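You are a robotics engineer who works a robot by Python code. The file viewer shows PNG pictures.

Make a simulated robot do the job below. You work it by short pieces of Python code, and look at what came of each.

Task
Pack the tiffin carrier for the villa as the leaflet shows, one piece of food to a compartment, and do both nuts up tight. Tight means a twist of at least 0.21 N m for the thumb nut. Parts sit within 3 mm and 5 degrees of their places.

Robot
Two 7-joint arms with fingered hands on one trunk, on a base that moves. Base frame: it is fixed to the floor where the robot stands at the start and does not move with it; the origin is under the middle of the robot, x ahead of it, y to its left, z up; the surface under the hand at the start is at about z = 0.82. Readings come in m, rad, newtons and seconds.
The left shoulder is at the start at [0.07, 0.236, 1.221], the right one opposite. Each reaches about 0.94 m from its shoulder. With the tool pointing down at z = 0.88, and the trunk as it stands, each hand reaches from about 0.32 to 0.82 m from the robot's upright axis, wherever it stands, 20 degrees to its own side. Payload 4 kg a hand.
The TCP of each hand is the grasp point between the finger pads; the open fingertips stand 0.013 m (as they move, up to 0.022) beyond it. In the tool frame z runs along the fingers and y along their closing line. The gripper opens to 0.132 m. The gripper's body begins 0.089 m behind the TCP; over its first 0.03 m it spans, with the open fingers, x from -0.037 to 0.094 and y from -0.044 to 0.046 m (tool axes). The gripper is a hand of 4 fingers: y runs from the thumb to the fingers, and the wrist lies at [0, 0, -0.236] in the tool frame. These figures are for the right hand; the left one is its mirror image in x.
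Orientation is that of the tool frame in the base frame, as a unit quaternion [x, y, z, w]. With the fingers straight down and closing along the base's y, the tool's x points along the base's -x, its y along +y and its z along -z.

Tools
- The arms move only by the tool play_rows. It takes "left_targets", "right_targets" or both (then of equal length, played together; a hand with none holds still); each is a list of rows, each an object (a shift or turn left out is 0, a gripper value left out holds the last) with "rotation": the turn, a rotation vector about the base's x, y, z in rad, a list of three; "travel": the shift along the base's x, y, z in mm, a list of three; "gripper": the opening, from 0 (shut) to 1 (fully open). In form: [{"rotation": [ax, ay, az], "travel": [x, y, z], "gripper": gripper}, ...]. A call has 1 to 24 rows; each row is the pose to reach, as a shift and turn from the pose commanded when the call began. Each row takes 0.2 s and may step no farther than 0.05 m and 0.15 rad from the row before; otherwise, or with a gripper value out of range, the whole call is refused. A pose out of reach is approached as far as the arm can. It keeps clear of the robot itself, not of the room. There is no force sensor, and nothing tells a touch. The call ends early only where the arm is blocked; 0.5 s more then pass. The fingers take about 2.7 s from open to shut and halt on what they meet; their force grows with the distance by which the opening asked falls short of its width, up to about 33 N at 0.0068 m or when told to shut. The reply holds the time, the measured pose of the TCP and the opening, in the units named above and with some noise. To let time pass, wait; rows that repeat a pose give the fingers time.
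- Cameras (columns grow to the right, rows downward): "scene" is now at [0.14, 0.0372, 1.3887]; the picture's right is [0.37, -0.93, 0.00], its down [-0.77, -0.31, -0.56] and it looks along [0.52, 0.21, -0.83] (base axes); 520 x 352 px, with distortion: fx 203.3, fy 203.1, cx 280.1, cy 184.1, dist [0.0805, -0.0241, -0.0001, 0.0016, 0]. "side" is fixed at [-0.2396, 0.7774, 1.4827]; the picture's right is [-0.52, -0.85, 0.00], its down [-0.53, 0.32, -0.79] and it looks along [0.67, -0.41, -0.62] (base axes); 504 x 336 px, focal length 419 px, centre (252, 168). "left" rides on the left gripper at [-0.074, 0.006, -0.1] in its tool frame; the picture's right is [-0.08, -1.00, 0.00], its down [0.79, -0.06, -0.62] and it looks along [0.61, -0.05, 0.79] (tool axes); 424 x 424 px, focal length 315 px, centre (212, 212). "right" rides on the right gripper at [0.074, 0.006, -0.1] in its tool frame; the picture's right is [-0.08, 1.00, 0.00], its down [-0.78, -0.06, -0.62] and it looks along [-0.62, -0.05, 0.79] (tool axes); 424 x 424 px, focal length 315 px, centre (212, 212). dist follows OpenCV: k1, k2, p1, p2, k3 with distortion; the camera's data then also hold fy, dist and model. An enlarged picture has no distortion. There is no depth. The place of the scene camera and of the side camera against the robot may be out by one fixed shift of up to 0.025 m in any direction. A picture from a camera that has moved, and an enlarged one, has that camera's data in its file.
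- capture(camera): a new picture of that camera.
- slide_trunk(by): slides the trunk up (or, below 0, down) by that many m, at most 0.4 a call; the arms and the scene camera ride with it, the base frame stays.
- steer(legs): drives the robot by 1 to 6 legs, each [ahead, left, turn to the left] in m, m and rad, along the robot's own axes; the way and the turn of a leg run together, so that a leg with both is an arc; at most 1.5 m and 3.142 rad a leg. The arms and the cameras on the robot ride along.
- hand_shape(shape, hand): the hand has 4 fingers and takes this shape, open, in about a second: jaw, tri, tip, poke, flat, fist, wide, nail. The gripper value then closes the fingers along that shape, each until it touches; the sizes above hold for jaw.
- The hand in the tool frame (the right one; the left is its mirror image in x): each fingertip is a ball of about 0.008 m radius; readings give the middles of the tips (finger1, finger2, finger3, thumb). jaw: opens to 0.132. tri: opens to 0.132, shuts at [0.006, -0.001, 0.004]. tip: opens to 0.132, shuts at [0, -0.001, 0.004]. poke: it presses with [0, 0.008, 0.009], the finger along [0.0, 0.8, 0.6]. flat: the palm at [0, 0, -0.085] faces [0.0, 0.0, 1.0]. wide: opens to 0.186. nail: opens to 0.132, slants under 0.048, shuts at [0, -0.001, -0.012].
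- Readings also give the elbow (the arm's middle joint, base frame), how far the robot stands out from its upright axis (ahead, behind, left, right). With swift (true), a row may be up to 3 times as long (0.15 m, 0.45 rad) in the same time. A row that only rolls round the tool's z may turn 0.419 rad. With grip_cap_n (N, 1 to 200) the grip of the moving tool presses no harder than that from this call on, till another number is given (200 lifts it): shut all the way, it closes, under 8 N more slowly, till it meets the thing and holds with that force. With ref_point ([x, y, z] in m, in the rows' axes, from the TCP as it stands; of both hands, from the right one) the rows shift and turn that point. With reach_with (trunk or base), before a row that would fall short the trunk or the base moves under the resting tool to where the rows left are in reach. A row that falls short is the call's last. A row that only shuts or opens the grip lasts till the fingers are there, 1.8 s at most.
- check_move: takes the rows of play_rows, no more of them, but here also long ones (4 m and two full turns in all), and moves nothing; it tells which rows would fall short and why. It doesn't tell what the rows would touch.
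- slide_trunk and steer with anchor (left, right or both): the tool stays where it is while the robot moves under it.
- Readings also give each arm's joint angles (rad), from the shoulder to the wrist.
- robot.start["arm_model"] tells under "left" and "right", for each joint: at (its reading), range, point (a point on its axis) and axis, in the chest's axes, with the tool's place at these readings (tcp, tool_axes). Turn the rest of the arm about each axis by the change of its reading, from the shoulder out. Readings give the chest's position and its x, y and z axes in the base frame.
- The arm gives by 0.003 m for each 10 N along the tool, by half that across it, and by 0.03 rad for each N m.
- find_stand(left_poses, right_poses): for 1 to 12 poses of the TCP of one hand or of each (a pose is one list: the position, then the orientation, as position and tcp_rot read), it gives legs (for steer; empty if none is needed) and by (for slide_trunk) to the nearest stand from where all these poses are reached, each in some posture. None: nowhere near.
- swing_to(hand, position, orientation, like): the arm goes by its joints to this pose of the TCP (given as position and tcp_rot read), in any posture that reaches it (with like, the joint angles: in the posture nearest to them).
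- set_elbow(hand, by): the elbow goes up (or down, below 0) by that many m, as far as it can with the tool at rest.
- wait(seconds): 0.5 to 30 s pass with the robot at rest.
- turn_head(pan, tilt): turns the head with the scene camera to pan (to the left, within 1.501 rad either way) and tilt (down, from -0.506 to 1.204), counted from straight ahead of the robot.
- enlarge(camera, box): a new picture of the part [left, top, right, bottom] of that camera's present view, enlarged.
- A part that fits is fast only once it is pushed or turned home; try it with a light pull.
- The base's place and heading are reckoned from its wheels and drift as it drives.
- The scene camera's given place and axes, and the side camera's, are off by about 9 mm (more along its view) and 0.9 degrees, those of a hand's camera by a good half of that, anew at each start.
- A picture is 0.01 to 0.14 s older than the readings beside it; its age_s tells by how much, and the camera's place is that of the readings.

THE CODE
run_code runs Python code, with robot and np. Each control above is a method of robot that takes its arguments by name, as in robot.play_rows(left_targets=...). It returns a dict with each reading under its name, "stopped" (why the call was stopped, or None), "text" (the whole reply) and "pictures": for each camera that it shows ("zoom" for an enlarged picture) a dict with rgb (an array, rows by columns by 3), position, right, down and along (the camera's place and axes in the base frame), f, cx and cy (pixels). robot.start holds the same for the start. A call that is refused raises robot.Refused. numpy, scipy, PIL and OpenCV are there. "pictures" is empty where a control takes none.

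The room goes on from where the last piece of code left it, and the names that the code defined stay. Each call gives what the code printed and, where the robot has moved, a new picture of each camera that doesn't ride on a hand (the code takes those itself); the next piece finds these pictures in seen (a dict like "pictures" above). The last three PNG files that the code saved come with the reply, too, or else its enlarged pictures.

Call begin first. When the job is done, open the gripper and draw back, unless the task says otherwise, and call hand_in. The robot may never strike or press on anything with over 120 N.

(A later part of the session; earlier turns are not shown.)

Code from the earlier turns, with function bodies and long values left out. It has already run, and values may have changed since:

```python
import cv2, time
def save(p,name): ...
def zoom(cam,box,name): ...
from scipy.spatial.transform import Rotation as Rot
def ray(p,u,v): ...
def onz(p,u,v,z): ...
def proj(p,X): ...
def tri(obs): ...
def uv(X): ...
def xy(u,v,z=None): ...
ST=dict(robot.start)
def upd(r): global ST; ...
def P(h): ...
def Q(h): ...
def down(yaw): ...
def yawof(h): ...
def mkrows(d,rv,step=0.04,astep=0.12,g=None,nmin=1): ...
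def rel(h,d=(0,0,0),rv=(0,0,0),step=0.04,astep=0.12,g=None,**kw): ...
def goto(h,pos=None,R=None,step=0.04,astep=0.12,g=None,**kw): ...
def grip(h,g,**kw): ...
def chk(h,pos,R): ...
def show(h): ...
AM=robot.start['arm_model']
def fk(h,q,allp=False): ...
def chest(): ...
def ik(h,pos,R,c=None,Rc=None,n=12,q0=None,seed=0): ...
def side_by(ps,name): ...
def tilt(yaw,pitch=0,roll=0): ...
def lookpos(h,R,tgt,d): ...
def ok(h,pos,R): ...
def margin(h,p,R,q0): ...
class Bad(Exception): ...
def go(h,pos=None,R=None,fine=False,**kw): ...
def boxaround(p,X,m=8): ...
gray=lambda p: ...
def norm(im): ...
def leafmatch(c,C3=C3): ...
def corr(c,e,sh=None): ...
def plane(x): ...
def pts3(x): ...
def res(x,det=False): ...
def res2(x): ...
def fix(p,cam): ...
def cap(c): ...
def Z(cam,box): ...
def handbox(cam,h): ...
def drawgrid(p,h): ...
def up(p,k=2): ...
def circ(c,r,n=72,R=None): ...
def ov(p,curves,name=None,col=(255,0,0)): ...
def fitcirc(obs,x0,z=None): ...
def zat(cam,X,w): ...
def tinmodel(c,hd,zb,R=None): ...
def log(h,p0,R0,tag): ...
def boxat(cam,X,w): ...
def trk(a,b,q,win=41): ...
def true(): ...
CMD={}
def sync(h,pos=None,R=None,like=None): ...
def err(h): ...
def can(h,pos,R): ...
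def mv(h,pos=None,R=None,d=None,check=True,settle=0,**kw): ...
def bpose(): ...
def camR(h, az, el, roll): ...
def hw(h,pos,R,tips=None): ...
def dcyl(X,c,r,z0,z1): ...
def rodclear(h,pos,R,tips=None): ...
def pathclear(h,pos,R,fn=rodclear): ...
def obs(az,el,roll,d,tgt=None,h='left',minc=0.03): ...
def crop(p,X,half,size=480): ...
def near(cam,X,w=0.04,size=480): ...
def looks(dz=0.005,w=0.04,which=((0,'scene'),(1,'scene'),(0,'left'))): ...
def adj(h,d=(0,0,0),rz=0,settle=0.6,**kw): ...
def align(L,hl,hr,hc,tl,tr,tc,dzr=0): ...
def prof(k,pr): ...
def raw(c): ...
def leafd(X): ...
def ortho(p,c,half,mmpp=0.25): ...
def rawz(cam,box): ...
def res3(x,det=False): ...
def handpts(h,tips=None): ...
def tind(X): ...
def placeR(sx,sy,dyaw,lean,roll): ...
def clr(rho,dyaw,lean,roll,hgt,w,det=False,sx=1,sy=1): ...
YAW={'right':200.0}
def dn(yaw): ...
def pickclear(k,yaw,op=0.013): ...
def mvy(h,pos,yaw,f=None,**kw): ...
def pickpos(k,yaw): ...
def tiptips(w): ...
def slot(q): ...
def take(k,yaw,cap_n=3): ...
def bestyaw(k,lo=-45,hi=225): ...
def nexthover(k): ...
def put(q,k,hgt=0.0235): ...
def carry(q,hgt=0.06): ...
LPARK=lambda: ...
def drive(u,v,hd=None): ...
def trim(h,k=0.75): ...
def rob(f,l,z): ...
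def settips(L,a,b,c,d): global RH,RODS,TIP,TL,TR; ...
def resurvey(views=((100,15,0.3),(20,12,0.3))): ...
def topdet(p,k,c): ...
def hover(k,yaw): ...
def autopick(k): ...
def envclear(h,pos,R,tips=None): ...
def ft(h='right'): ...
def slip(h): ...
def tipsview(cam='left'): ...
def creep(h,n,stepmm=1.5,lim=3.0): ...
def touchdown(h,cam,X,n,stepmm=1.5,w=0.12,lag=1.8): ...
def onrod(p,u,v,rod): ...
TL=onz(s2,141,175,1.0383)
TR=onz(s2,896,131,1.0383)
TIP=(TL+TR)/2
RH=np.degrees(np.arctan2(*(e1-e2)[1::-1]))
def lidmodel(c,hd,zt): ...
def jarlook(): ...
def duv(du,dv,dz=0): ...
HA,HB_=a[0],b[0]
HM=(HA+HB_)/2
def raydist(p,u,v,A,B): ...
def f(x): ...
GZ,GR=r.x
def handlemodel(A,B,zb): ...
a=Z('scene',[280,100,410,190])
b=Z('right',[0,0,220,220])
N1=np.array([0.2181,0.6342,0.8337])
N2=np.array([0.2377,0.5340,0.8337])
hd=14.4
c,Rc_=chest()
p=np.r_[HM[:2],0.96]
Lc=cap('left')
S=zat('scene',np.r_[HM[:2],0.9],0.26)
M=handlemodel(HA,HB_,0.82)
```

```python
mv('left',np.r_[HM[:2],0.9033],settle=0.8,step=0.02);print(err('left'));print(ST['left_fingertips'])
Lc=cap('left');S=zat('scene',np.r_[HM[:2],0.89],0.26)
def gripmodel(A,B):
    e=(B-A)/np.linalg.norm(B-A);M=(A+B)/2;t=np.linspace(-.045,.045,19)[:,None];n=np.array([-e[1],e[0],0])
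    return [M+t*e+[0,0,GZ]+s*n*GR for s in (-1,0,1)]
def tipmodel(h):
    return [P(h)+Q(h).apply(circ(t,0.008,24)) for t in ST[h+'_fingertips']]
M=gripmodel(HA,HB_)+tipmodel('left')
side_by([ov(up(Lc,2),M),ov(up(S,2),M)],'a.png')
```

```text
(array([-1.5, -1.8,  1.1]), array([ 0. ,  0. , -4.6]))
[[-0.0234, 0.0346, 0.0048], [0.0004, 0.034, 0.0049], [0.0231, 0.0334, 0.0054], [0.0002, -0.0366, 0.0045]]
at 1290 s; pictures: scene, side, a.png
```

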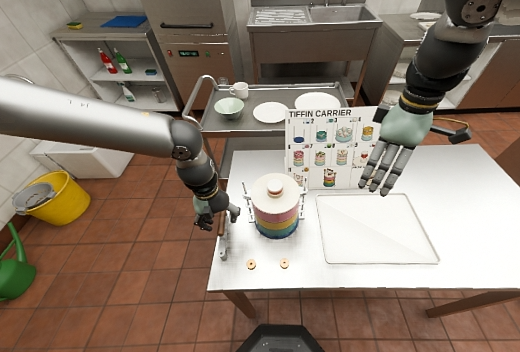

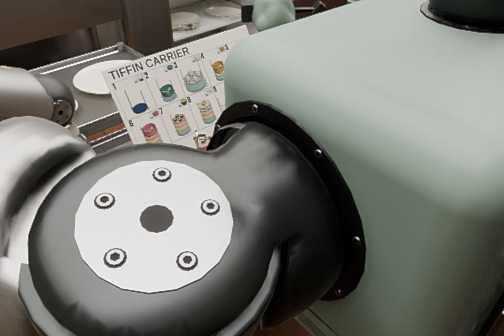

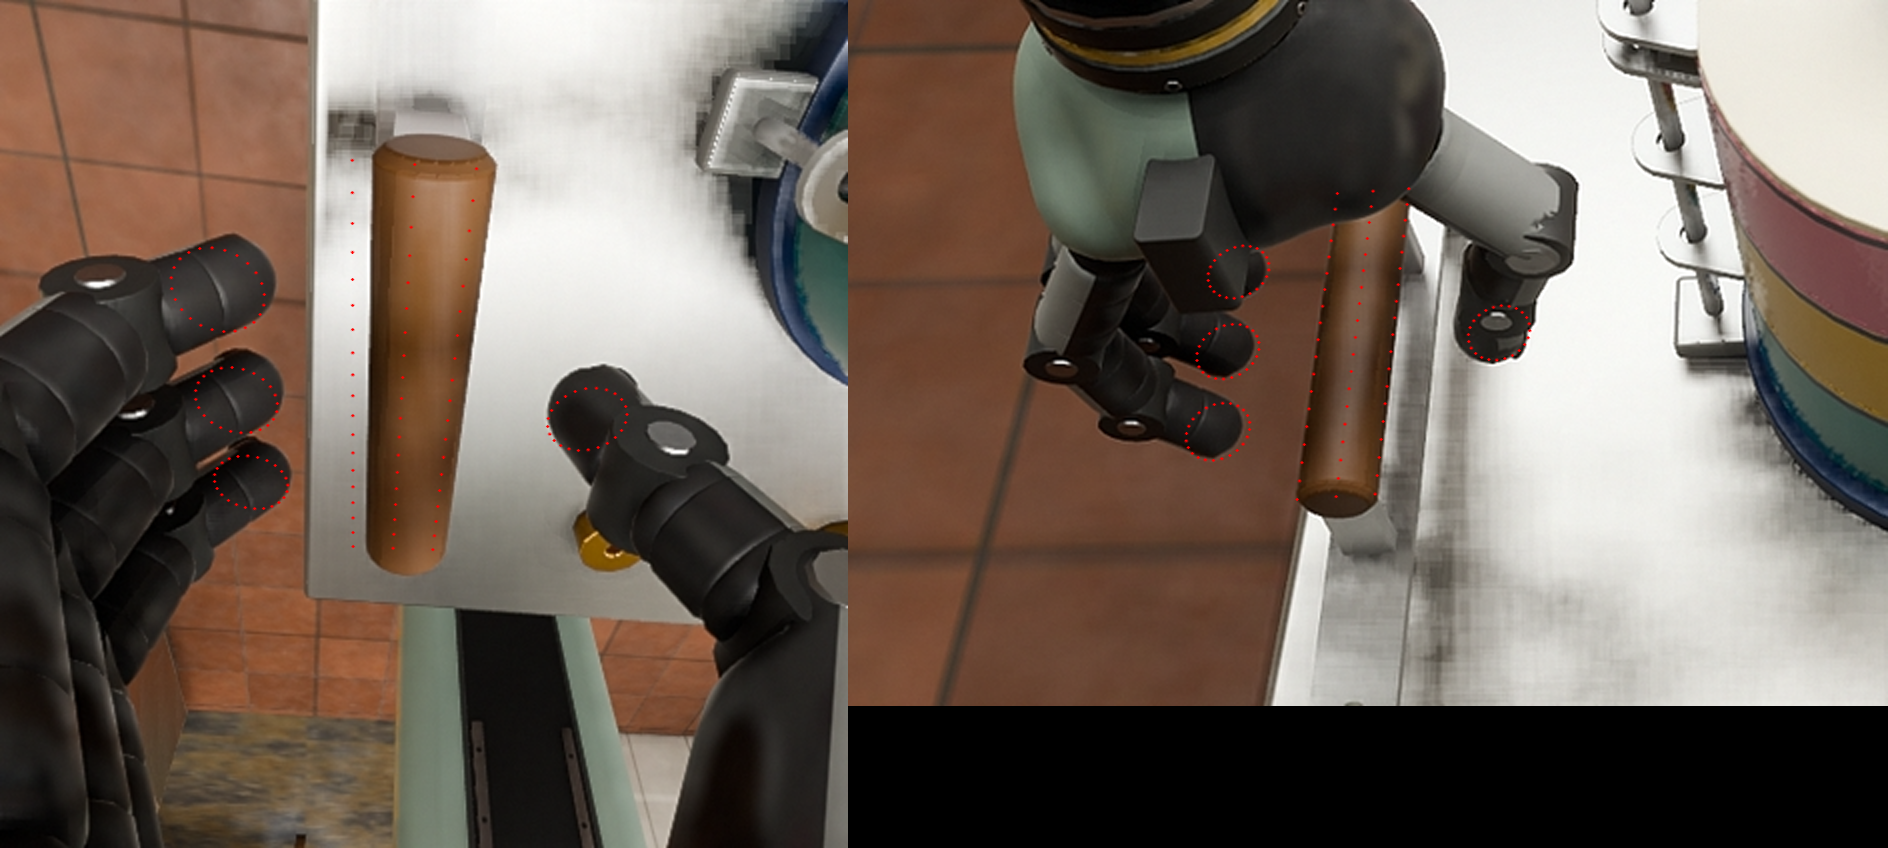

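```python
print(grip('left',0.22,grip_cap_n=5),ft('left'))
print(grip('left',0.0,grip_cap_n=5),ft('left'))
upd(robot.wait(seconds=1));print(ST['left_grip_width'],ft('left'))
print(grip('left',0.0,grip_cap_n=18),ft('left'))
upd(robot.wait(seconds=1));print(ST['left_grip_width'],ft('left'),err('left'))
Lc=cap('left');S=near('scene',np.r_[HA[:2],0.85],0.08,704)
M=handlemodel(HA,HB_,0.82)
side_by([up(Lc,2),ov(S,M)],'a.png')
```

```text
0.0296 [[23.0, 6.0], [24.0, 4.0], [23.0, 5.0], [-24.0, 4.0]]
0.0148 [[16.0, 6.0], [16.0, 5.0], [16.0, 6.0], [-17.0, 4.0]]
0.0149 [[16.0, 6.0], [16.0, 5.0], [16.0, 6.0], [-17.0, 4.0]]
0.0154 [[15.0, 5.0], [15.0, 5.0], [16.0, 5.0], [-16.0, 3.0]]
0.0154 [[15.0, 5.0], [15.0, 5.0], [16.0, 5.0], [-16.0, 3.0]] (array([-1.6, -1.7,  0.9]), array([ 2. ,  0.3, -4.6]))
at 1295 s; pictures: scene, side, a.png
```

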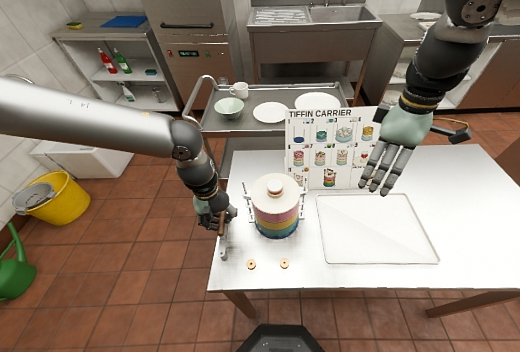

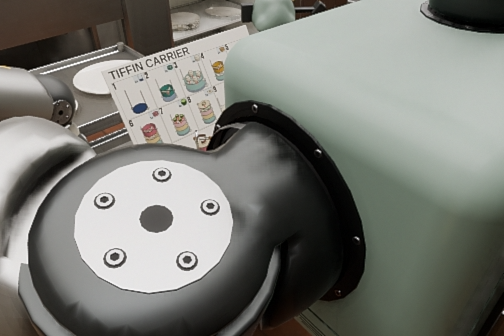

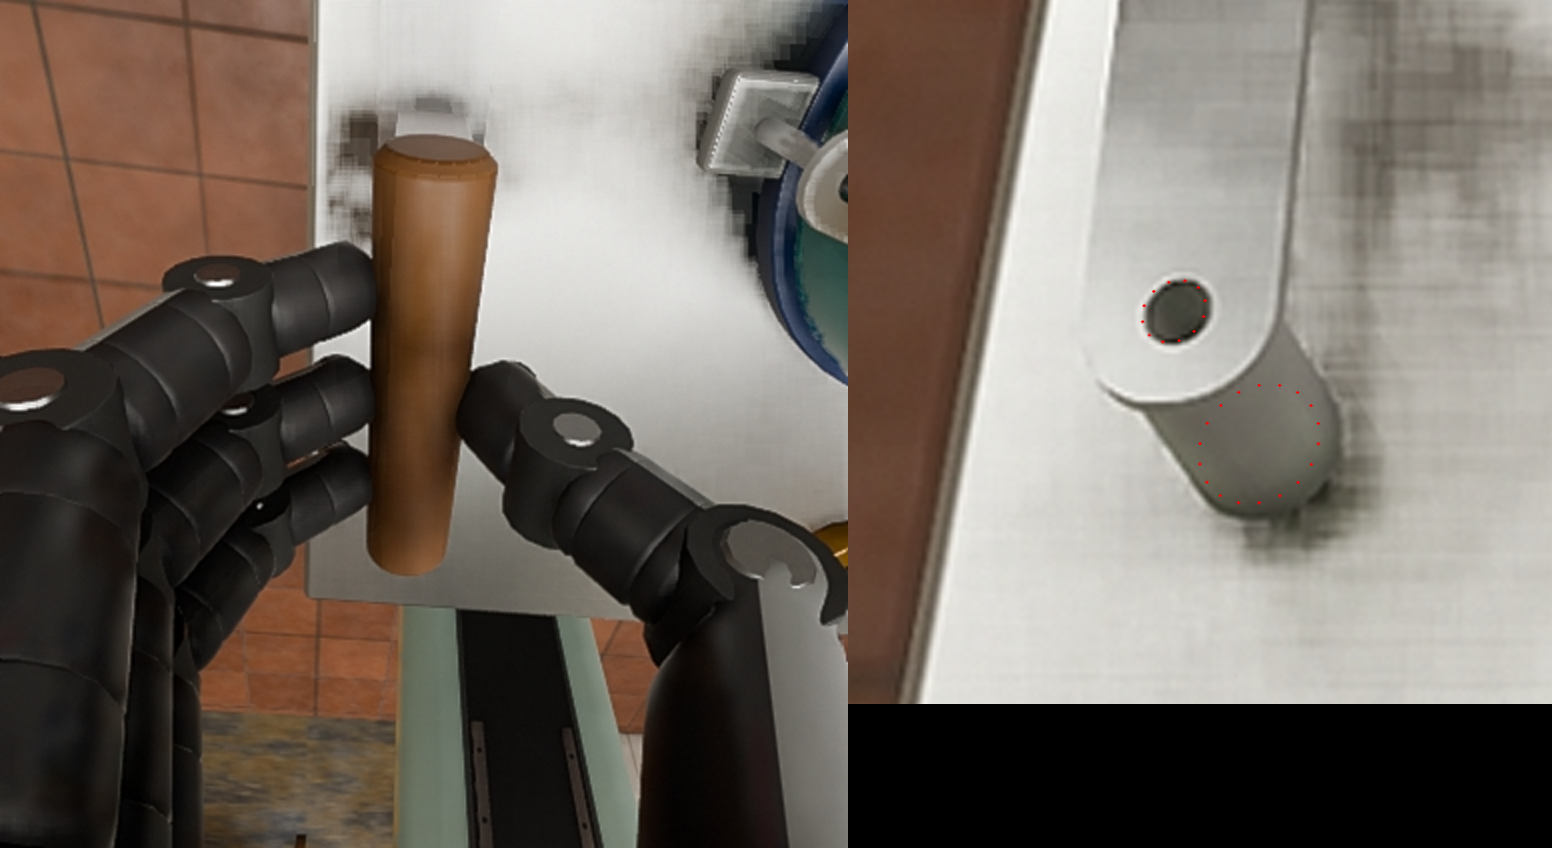

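```python
ref=cap('left');ptsH=np.array([[217,76],[195,80],[243,84],[216,52]],np.float32)
GZ0=CMD['left'][0][2]-0.82
mv('left',d=[0,0,0.012],step=0.006,settle=0.5);print(err('left'),slip('left'),ft('left'))
mv('left',np.r_[HM[:2],1.16],step=0.025,settle=0.8);print(err('left'),slip('left'),ft('left'))
side_by([ref,cap('left')],'a.png')
```

```text
(array([ 0.1, -0.5,  0.6]), array([ 0. ,  0. , -2.6])) [-0.06 -0.23] [[15.0, 5.0], [15.0, 5.0], [16.0, 5.0], [-16.0, 3.0]]
(array([-1.3,  1.2, -0.3]), array([ 0. ,  0. , -2.6])) [ 0.27 -0.28] [[16.0, 6.0], [15.0, 5.0], [16.0, 5.0], [-16.0, 2.0]]
at 1300 s; pictures: scene, side, a.png
```

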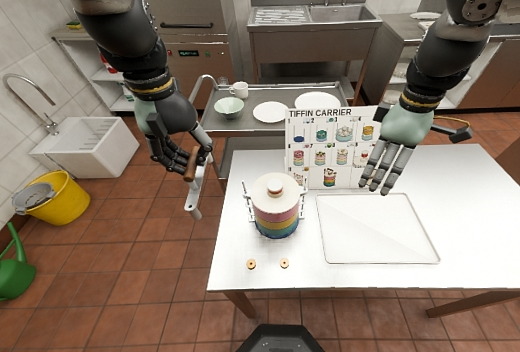

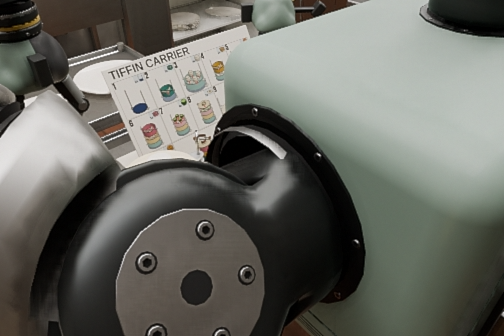

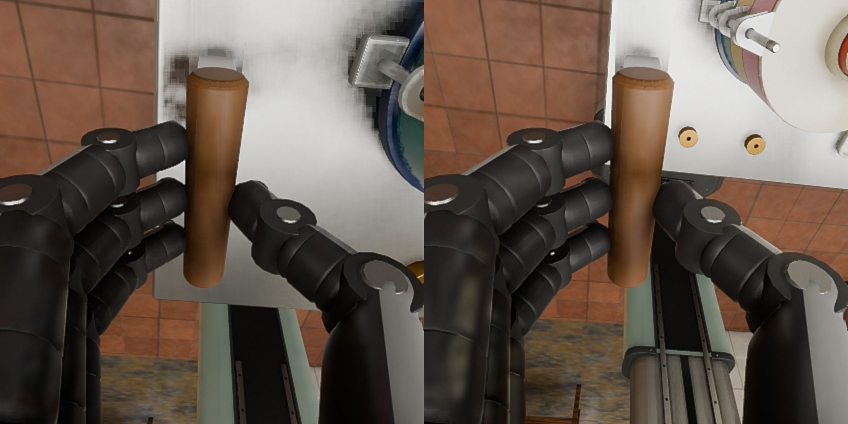

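```python
mvy('left',np.r_[TIP[:2],1.16],RH,step=0.02,astep=0.08,settle=0.8);print(err('left'),slip('left'),ft('left'))
for a in [(70,20,45,.36),(75,10,45,.36),(70,10,60,.34),(80,5,60,.33),(60,5,70,.33),(35,20,90,.34)]:
    R=camR('right',*a[:3]);p=lookpos('right',R,TIP+[0,0,0.02],a[3])
    print(a,p,uv(p),round(pathclear('right',p,R,envclear),3),can('right',p,R)[:60])
save(up(zat('scene',TIP+[0,0,0.04],0.3),2),'a.png')
```

```text
(array([-0.8,  0.8, -1. ]), array([-0.7,  5.6, -6. ])) [ 1.95 -0.47] [[15.0, 6.0], [15.0, 5.0], [16.0, 5.0], [-16.0, 2.0]]
(70, 20, 45, 0.36) [0.3473 0.3712 1.1361] [0.4044 0.3081] 0.147 every row is in reach
right fingertips at the last pose, as 
(75, 10, 45, 0.36) [0.3655 0.3581 1.0964] [0.4201 0.2922] 0.142 every row is in reach
right fingertips at the last pose, as 
(70, 10, 60, 0.34) [0.3485 0.3807 1.0936] [0.4071 0.3173] 0.125 every row is in reach
right fingertips at the last pose, as 
(80, 5, 60, 0.33) [0.3854 0.3844 1.0741] [0.4441 0.3147] 0.108 every row is in reach
right fingertips at the last pose, as 
(60, 5, 70, 0.33) [0.3154 0.3984 1.0746] [0.3774 0.3402] 0.122 every row is in reach
right fingertips at the last pose, as 
(35, 20, 90, 0.34) [0.2432 0.4496 1.1316] [0.3148 0.4027] 0.144 right hand would fall short: row 1 (row 1: joint 4 at its en
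at 1305 s; pictures: scene, side, a.png
```

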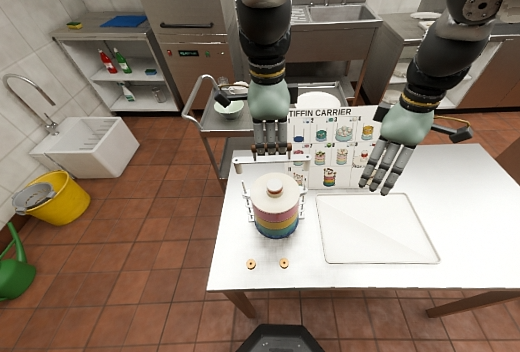

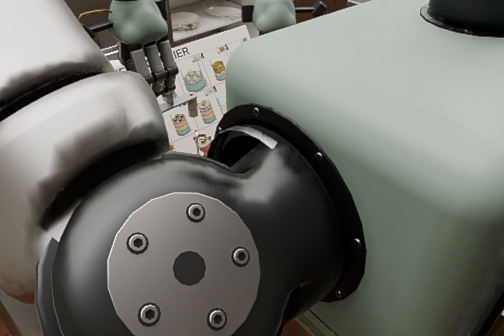

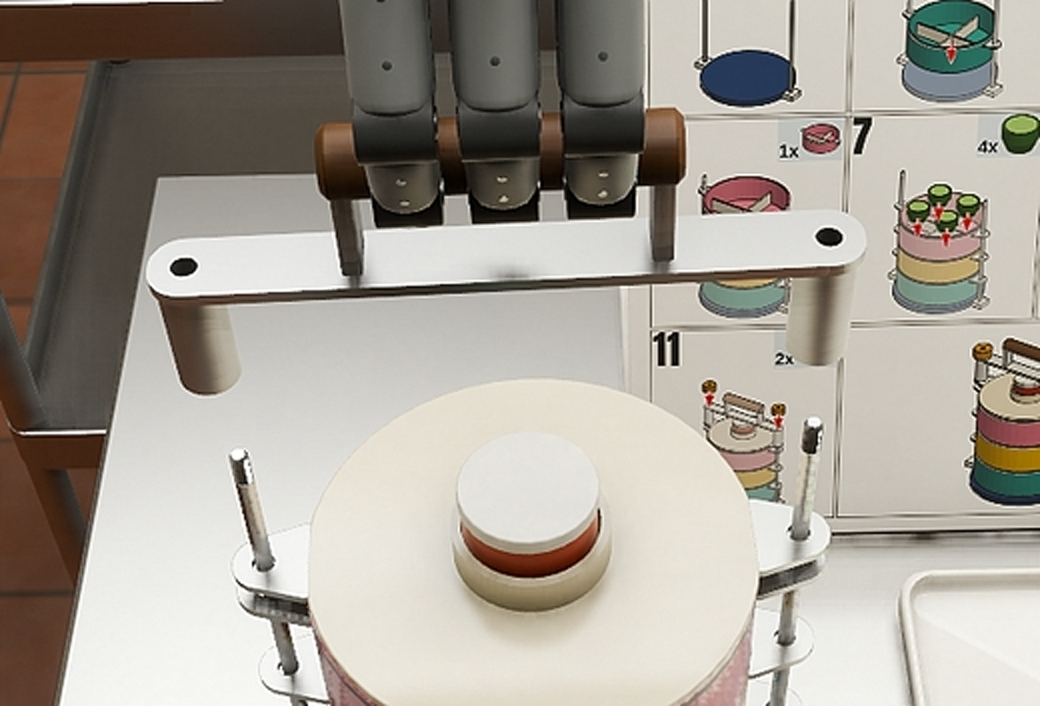

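```python
T0=TIP+[0,0,0.02]
obs(75,10,45,.36,tgt=T0,h='right')
print(can('left',np.r_[TIP[:2],1.25],CMD['left'][1])[:80])
mv('left',np.r_[TIP[:2],1.24],step=0.02,settle=0.6)
zb=CMD['left'][0][2]-GZ0
Rr=cap('right')
side_by([up(Rr,2),near('right',np.r_[TR[:2],zb+0.01],0.06,500),near('right',np.r_[TL[:2],zb+0.01],0.06,500)],'a.png')
print(Rr['position']);side_by([ref,cap('left')],'b.png');print(slip('left'))
```

```text
every row is in reach
left fingertips at the last pose, as now bent (base frame)
[0.3534 0.236  1.1245]
[-6.6  -0.38]
at 1311 s; pictures: scene, side, a.png, b.png
```

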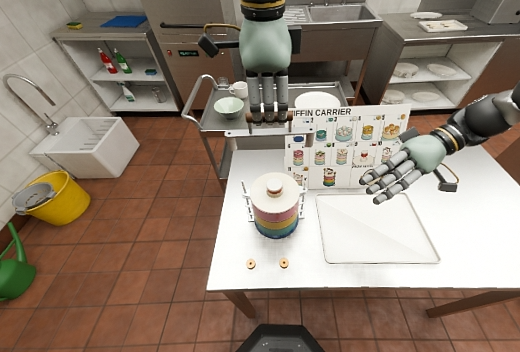

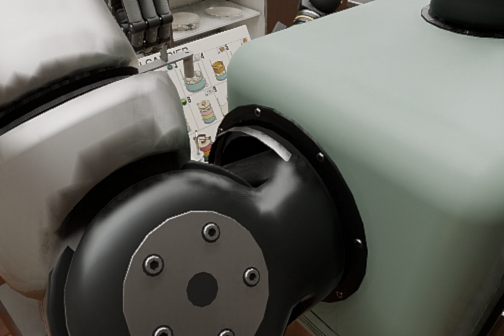

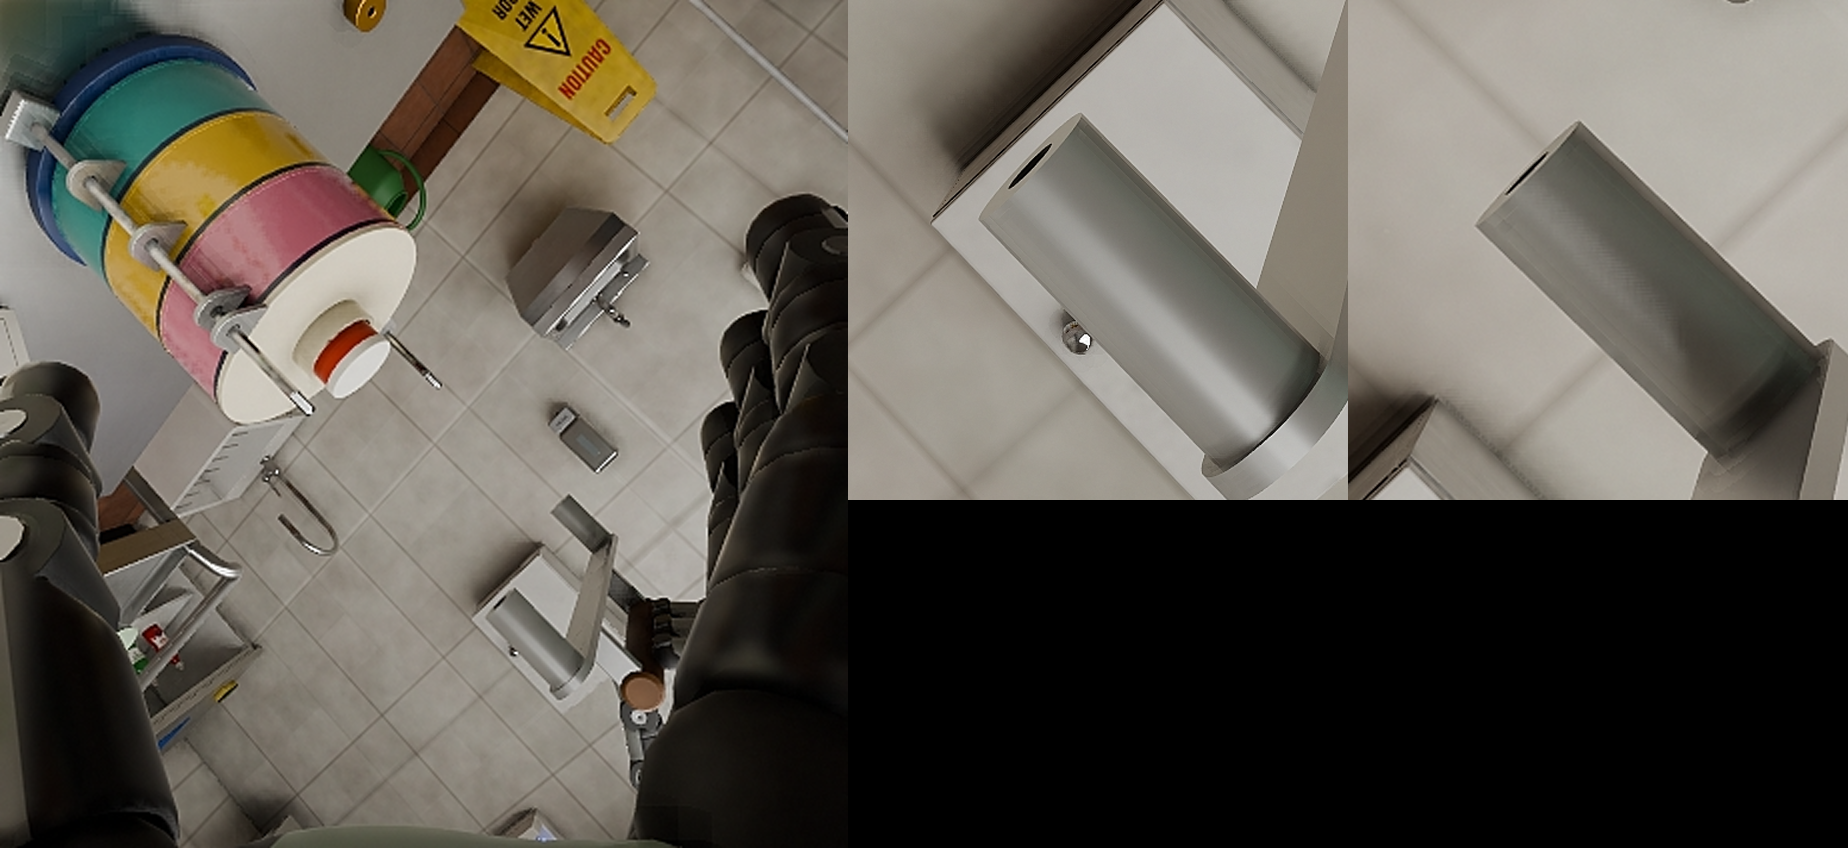

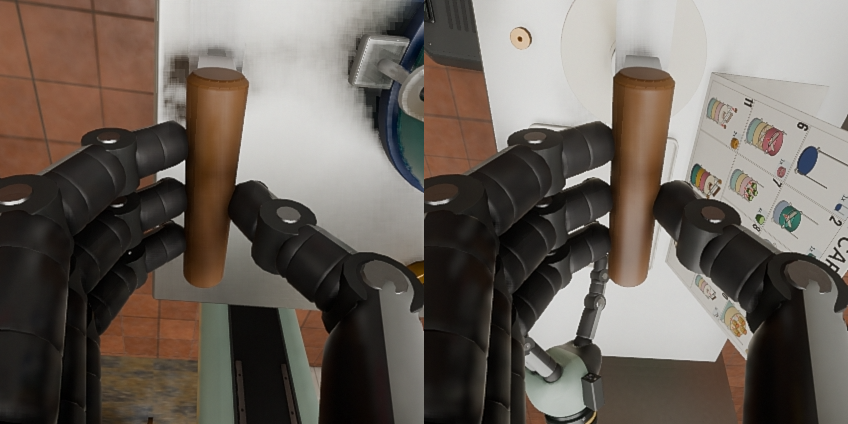

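```python
def upr(cam,X,hwid=0.018,hh=0.04,mmpp=0.1,p=None):
    X=np.array(X,float)
    if p is None: p=zat(cam,X,2.3*max(hh,hwid)*(1.0 if cam!='scene' else 1.1))
    v=X-np.array(p['position']);v[2]=0;v/=np.linalg.norm(v);r=np.array([v[1],-v[0],0])
    nx=int(2*hwid*1000/mmpp);ny=int(2*hh*1000/mmpp)
    gx=(np.arange(nx)-(nx-1)/2)*mmpp/1000;gz=-(np.arange(ny)-(ny-1)/2)*mmpp/1000
    GX,GZ_=np.meshgrid(gx,gz)
    W=X+GX.reshape(-1,1)*r+GZ_.reshape(-1,1)*np.array([0,0,1.])
    q=proj(p,W).astype(np.float32).reshape(ny,nx,2)
    im=cv2.remap(np.asarray(p['rgb']).astype(np.uint8),q[...,0],q[...,1],cv2.INTER_CUBIC)
    return dict(rgb=im,X=X,r=r,v=v,gx=gx,gz=gz,mmpp=mmpp,p=p)
def marks(U,xs=(-8,-3,3,8),col=(255,0,0)):
    im=U['rgb'].copy();H,W=im.shape[:2]
    for x in xs:
        c=int(round((W-1)/2+x/U['mmpp']))
        for y in range(0,H,20): im[y:y+3,c]=col
    return im
mv('left',np.r_[TIP[:2],1.038+0.008+GZ0],step=0.02,settle=0.8);print(err('left'))
def four(zc=1.052,hh=0.04,cams=('scene','right')):
    U=[upr(c,np.r_[T[:2],zc],hh=hh) for T in (TL,TR) for c in cams]
    side_by([marks(u) for u in U],'a.png');return U
U=four()
```

```text
(array([-0.8,  1.8, -1.1]), array([-0.3,  2.8,  1.2]))
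at 1314 s; pictures: scene, side, a.png
```

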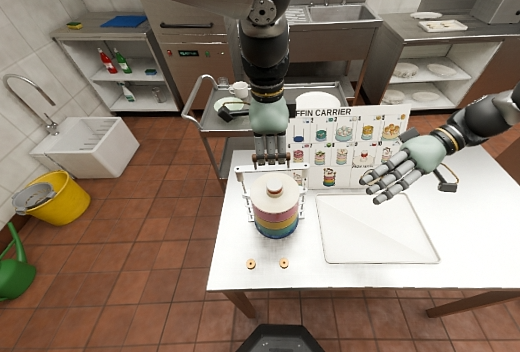

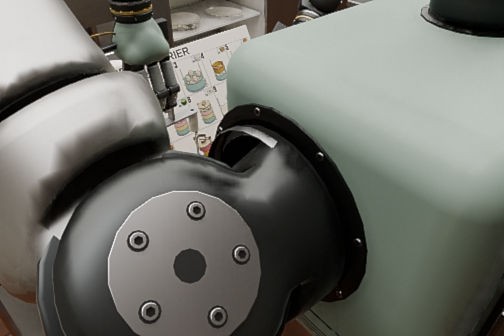

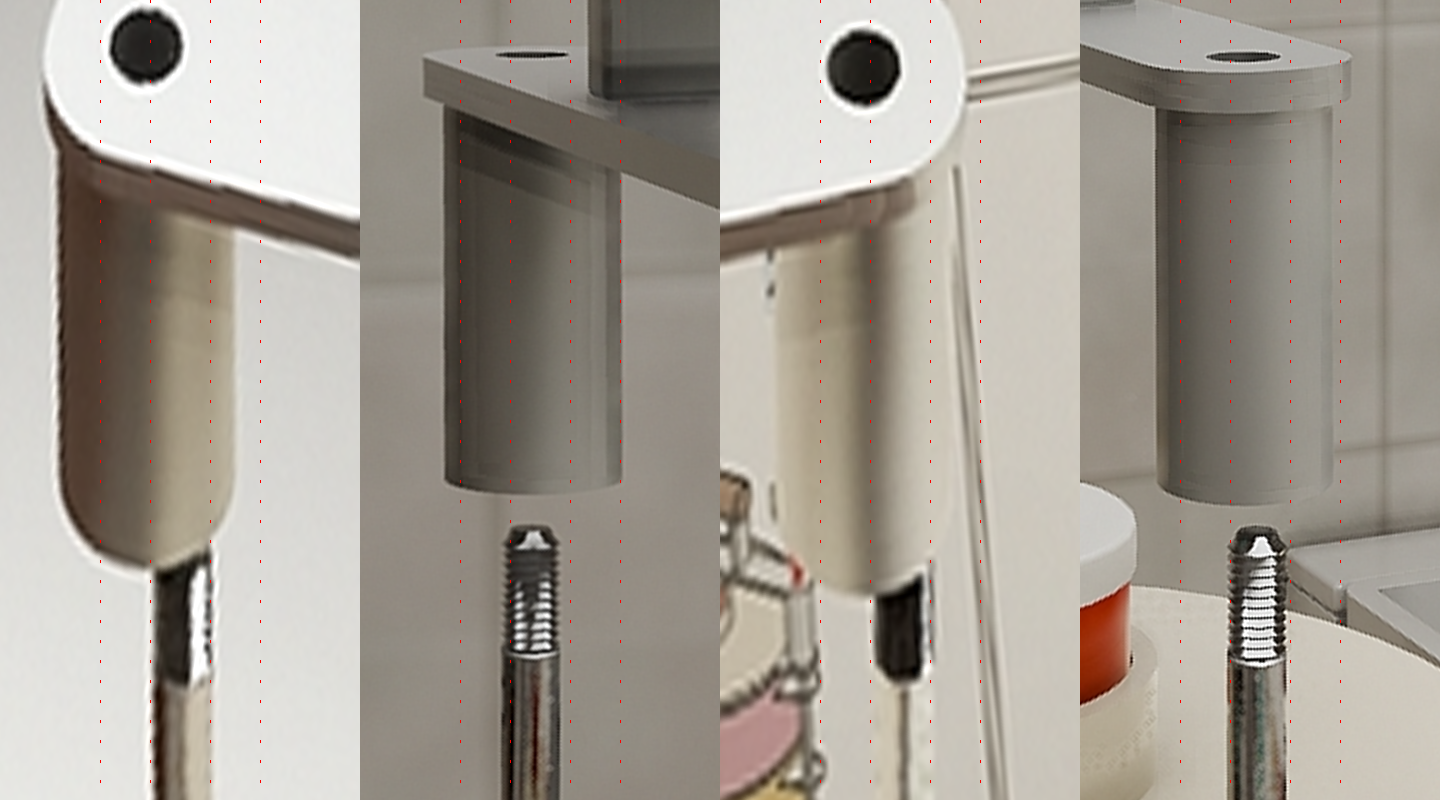

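```python
def solve4(U,o):
    d=[np.linalg.solve(np.array([U[2*i]['r'][:2],U[2*i+1]['r'][:2]]),-np.array(o[2*i:2*i+2],float)) for i in (0,1)]
    ax=(TL-TR)[:2];n=np.array([-ax[1],ax[0]])/np.linalg.norm(ax);rz=(d[0]-d[1])@n/1000/np.linalg.norm(ax)
    print('dL',d[0],'dR',d[1],'rz',round(rz,4),'span mismatch',(d[0]-d[1])@ax/np.linalg.norm(ax))
    return (d[0]+d[1])/2,rz
d,rz=solve4(U,[-3.55,0.2,-3.8,-1.35])
adj('left',(d[0],d[1],0),rz,settle=0.8);print(err('left'))
U=four()
```

```text
dL [-0.3469 -4.1786] dR [ 0.5679 -3.7969] rz 0.0056 span mismatch -0.15190450954533335
(array([-0.9,  2. , -3. ]), array([-0.3,  2.8, -4.4]))
at 1316 s; pictures: scene, side, a.png
```

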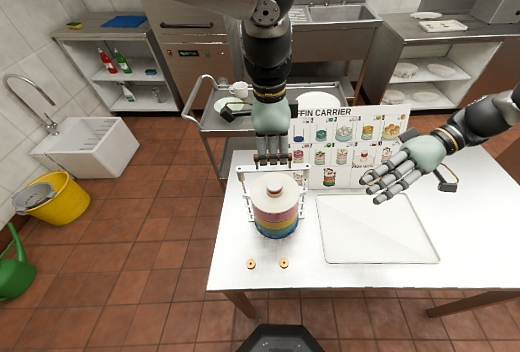

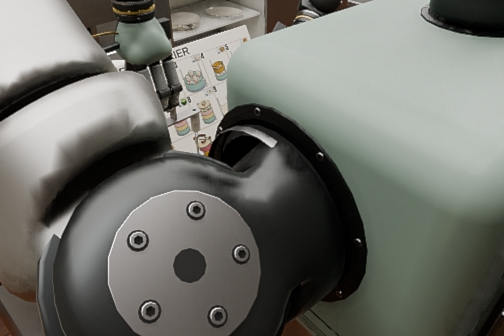

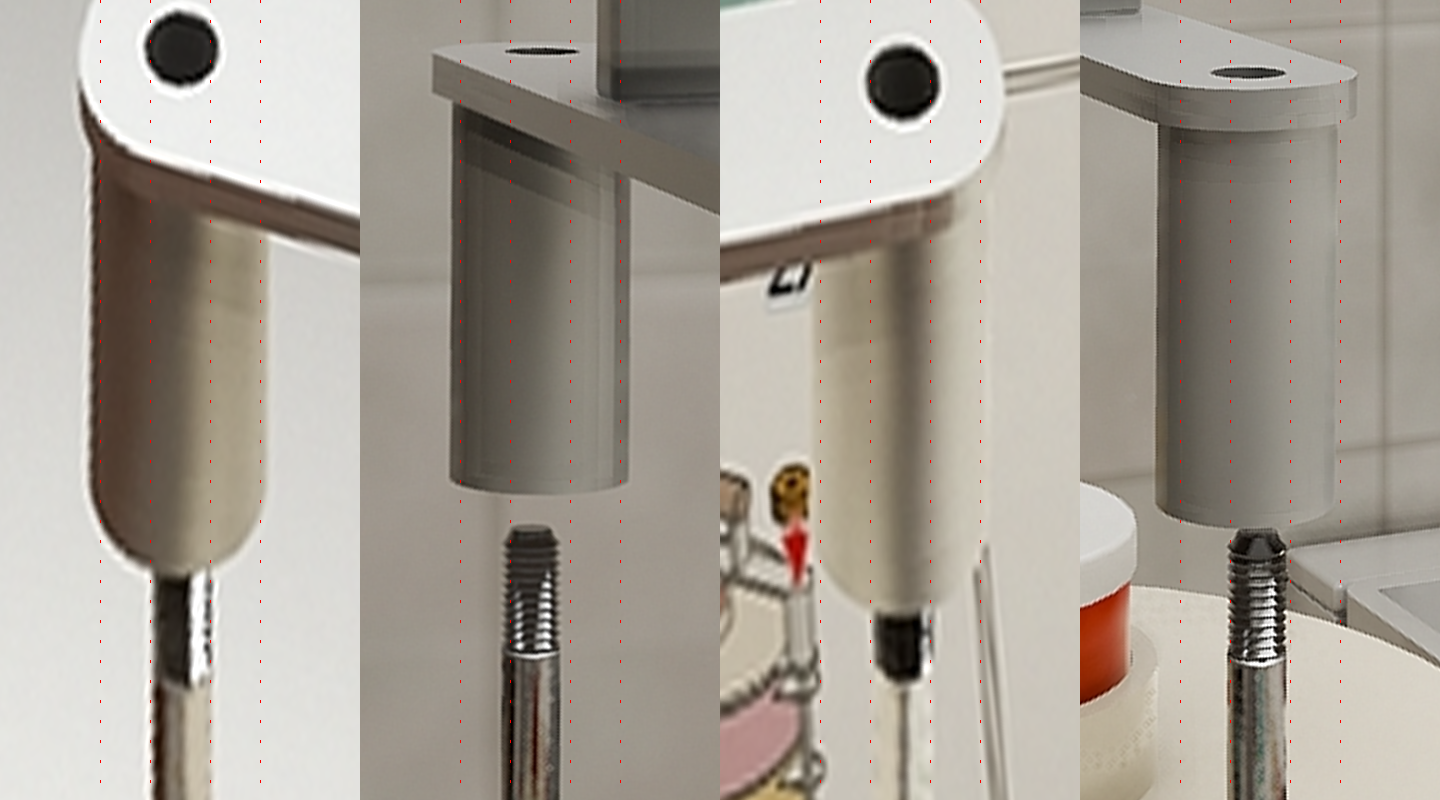

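```python
print(err('left'),ft('left'),ST['left_joint angles'])
a=cap('left')
upd(robot.wait(seconds=2));print(err('left'),ft('left'),ST['left_joint angles'])
b=cap('left')
side_by([up(ref,1.5),up(a,1.5),up(b,1.5)],'b.png')
U=four()
```

```text
(array([-0.9,  2. , -3. ]), array([-0.3,  2.8, -4.4])) [[14.0, 6.0], [15.0, 5.0], [16.0, 5.0], [-16.0, 2.0]] [2.25, 0.14, -2.08, 1.649, -1.115, 0.639, -0.003]
(array([-0.9,  2. , -3. ]), array([-0.3,  2.8, -4.4])) [[14.0, 6.0], [15.0, 5.0], [16.0, 5.0], [-16.0, 2.0]] [2.25, 0.14, -2.08, 1.649, -1.115, 0.639, -0.003]
at 1318 s; pictures: scene, side, b.png, a.png
```

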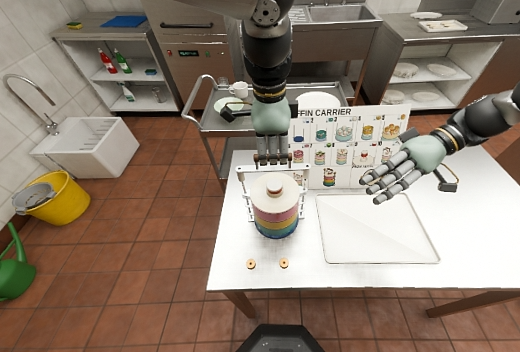

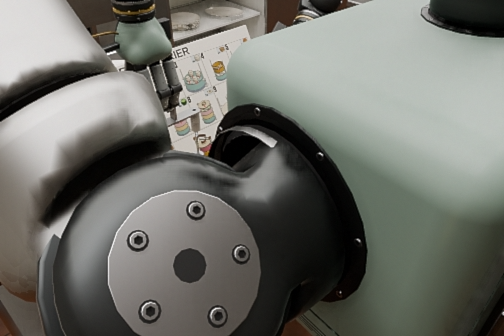

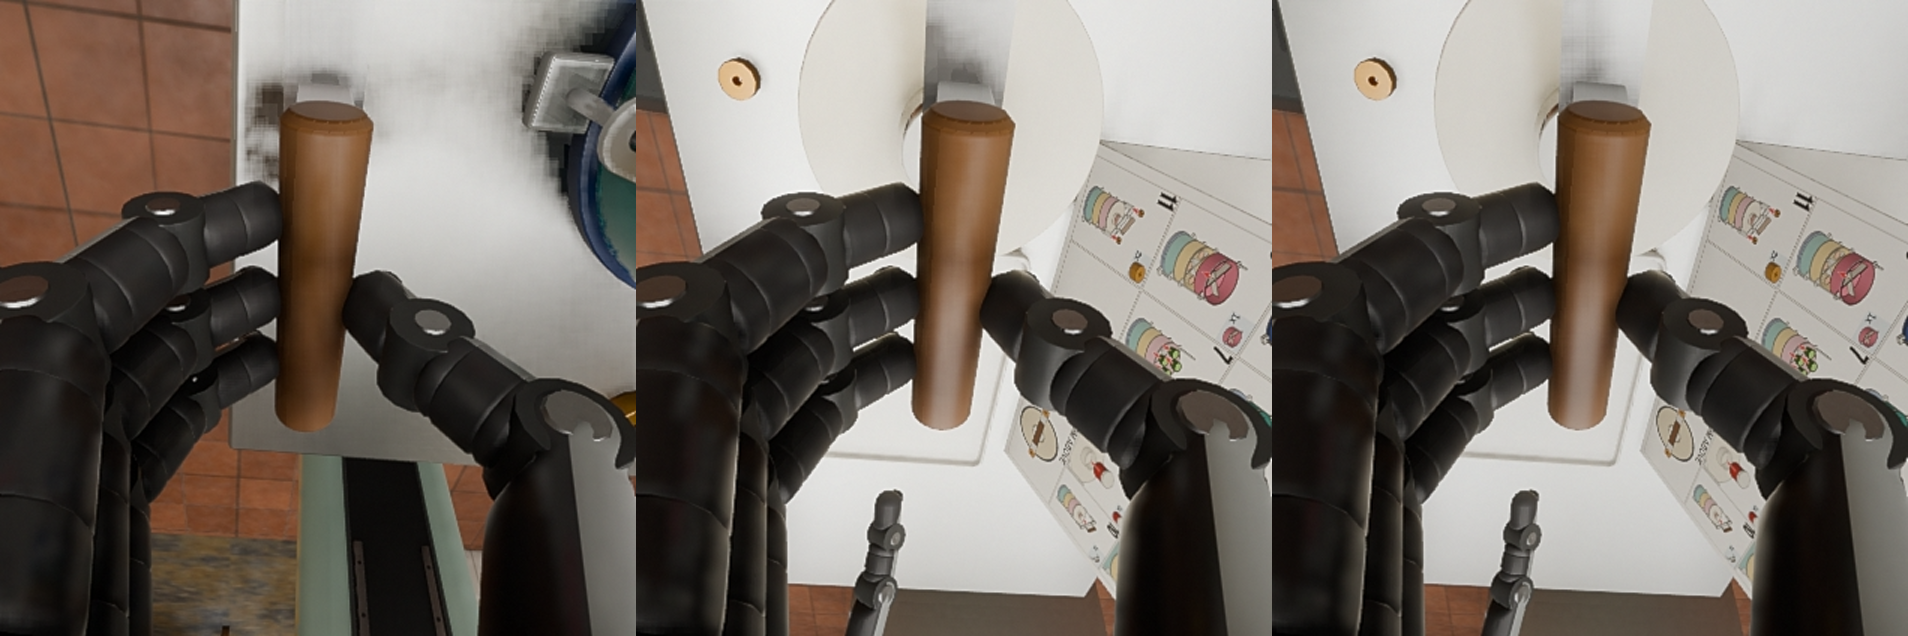

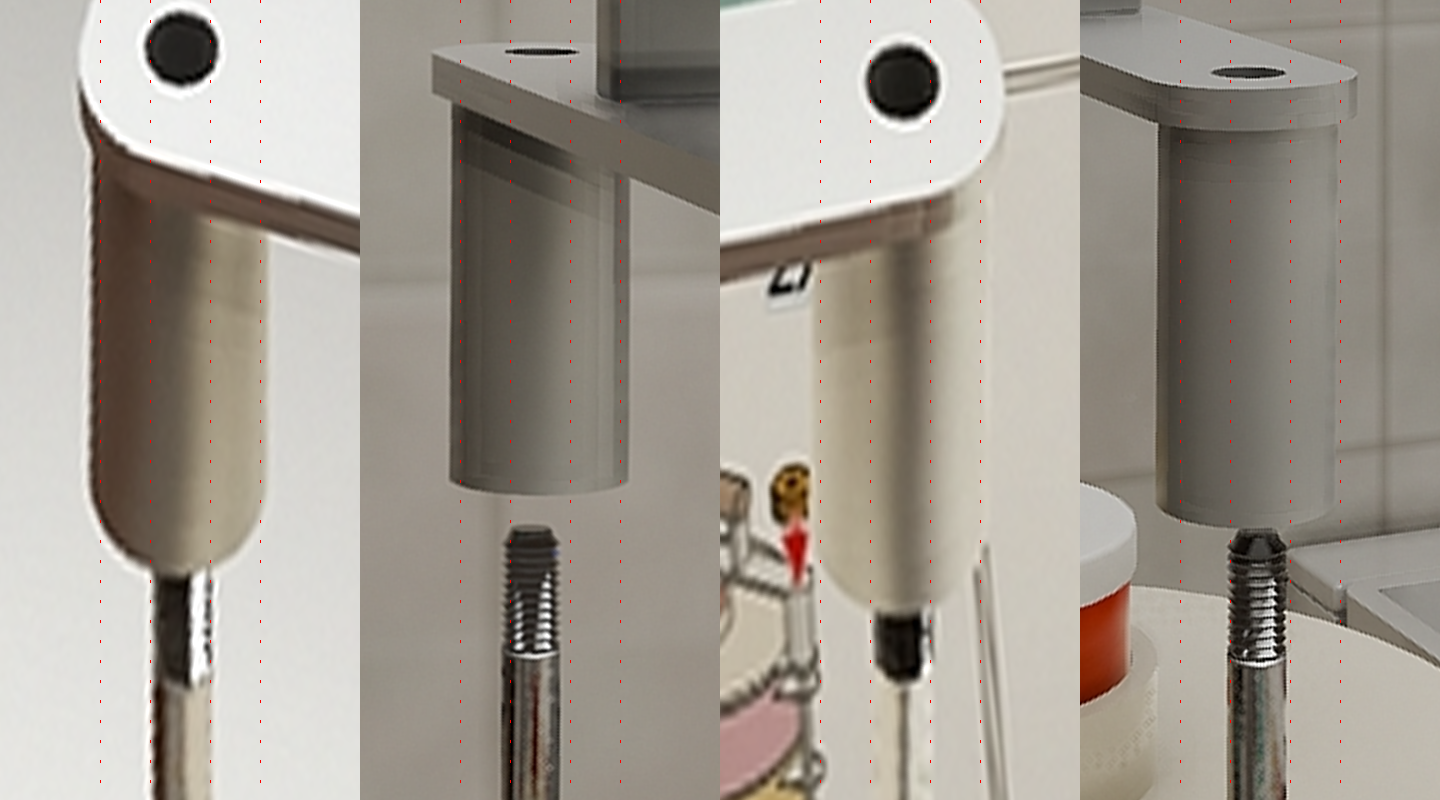

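```python
d,rz=solve4(U,[-0.3,0.9,0.0,-1.3])
fwd=np.array([np.cos(np.radians(RH-90)),np.sin(np.radians(RH-90)),0])
def rotabout(h,rv,pt,d=(0,0,0),**kw):
    p,R=CMD[h];Rr=Rot.from_rotvec(rv);pt=np.array(pt,float)
    return mv(h,pt+Rr.apply(p-pt)+np.array(d)/1000,Rr*R,**kw)
rotabout('left',-0.008*fwd+[0,0,rz],CMD['left'][0]-[0,0,GZ0],d=(d[0],d[1],0),settle=0.8);print(err('left'))
U=four()
```

```text
dL [-0.9294 -0.8197] dR [1.331  0.0074] rz 0.0136 span mismatch -0.2628049918288748
(array([-0.2,  0.6,  0.5]), array([ 1.3, -3.2,  0.4]))
at 1319 s; pictures: scene, side, a.png
```

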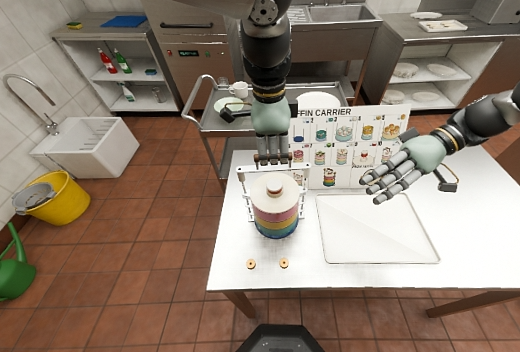

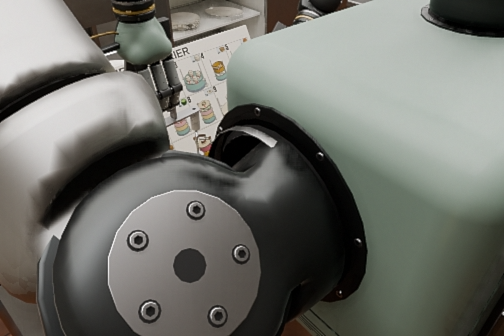

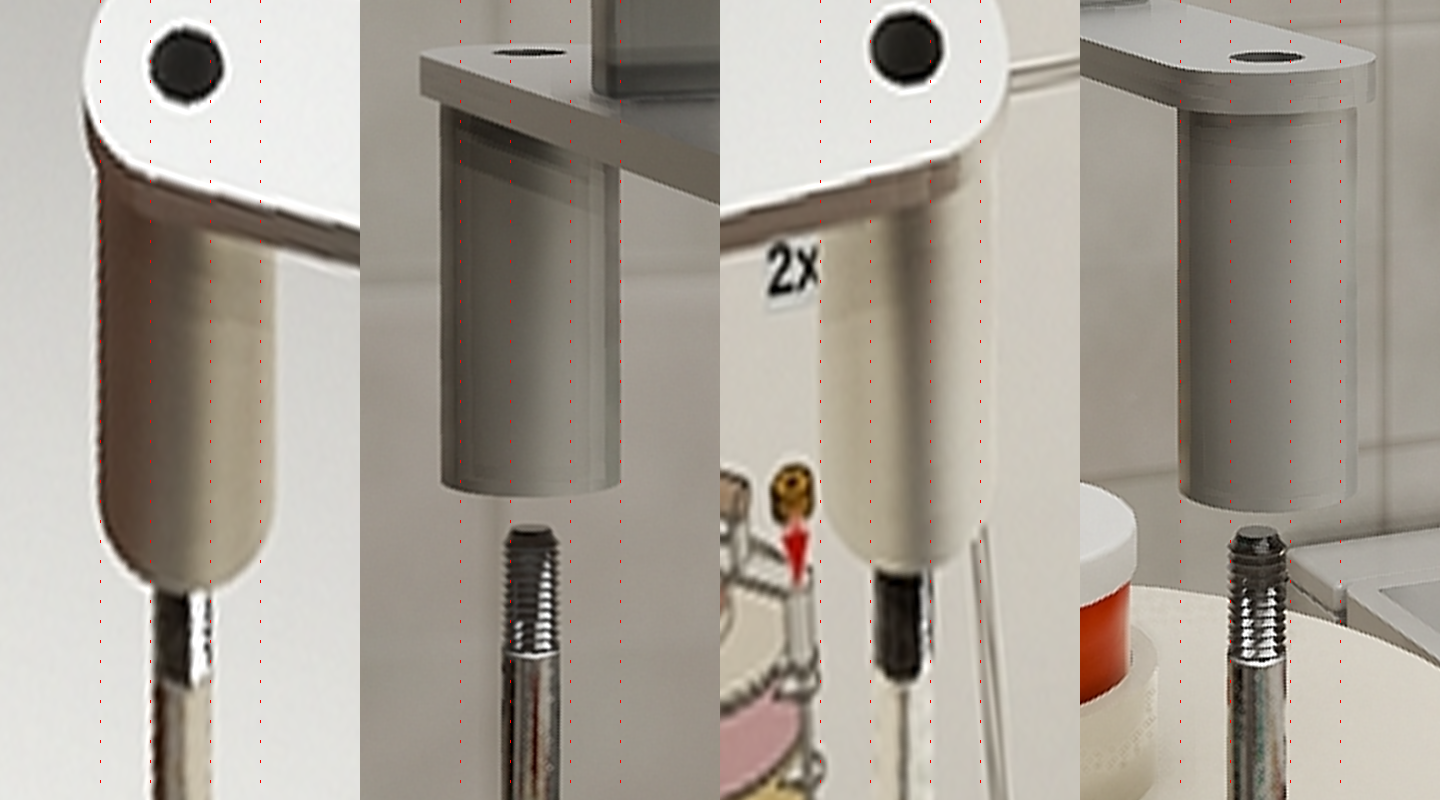

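```python
d,rz=solve4(U,[0.5,0.0,0.6,1.05])
adj('left',(d[0],d[1],-2.5),rz,settle=0.8);print(err('left'))
U=four()
```

```text
dL [0.0202 0.5736] dR [-0.9465  0.5948] rz -0.0053 span mismatch -0.2515717167084975
(array([ 1. ,  0.1, -1.4]), array([-0.6,  0.8, -1.5]))
at 1321 s; pictures: scene, side, a.png
```

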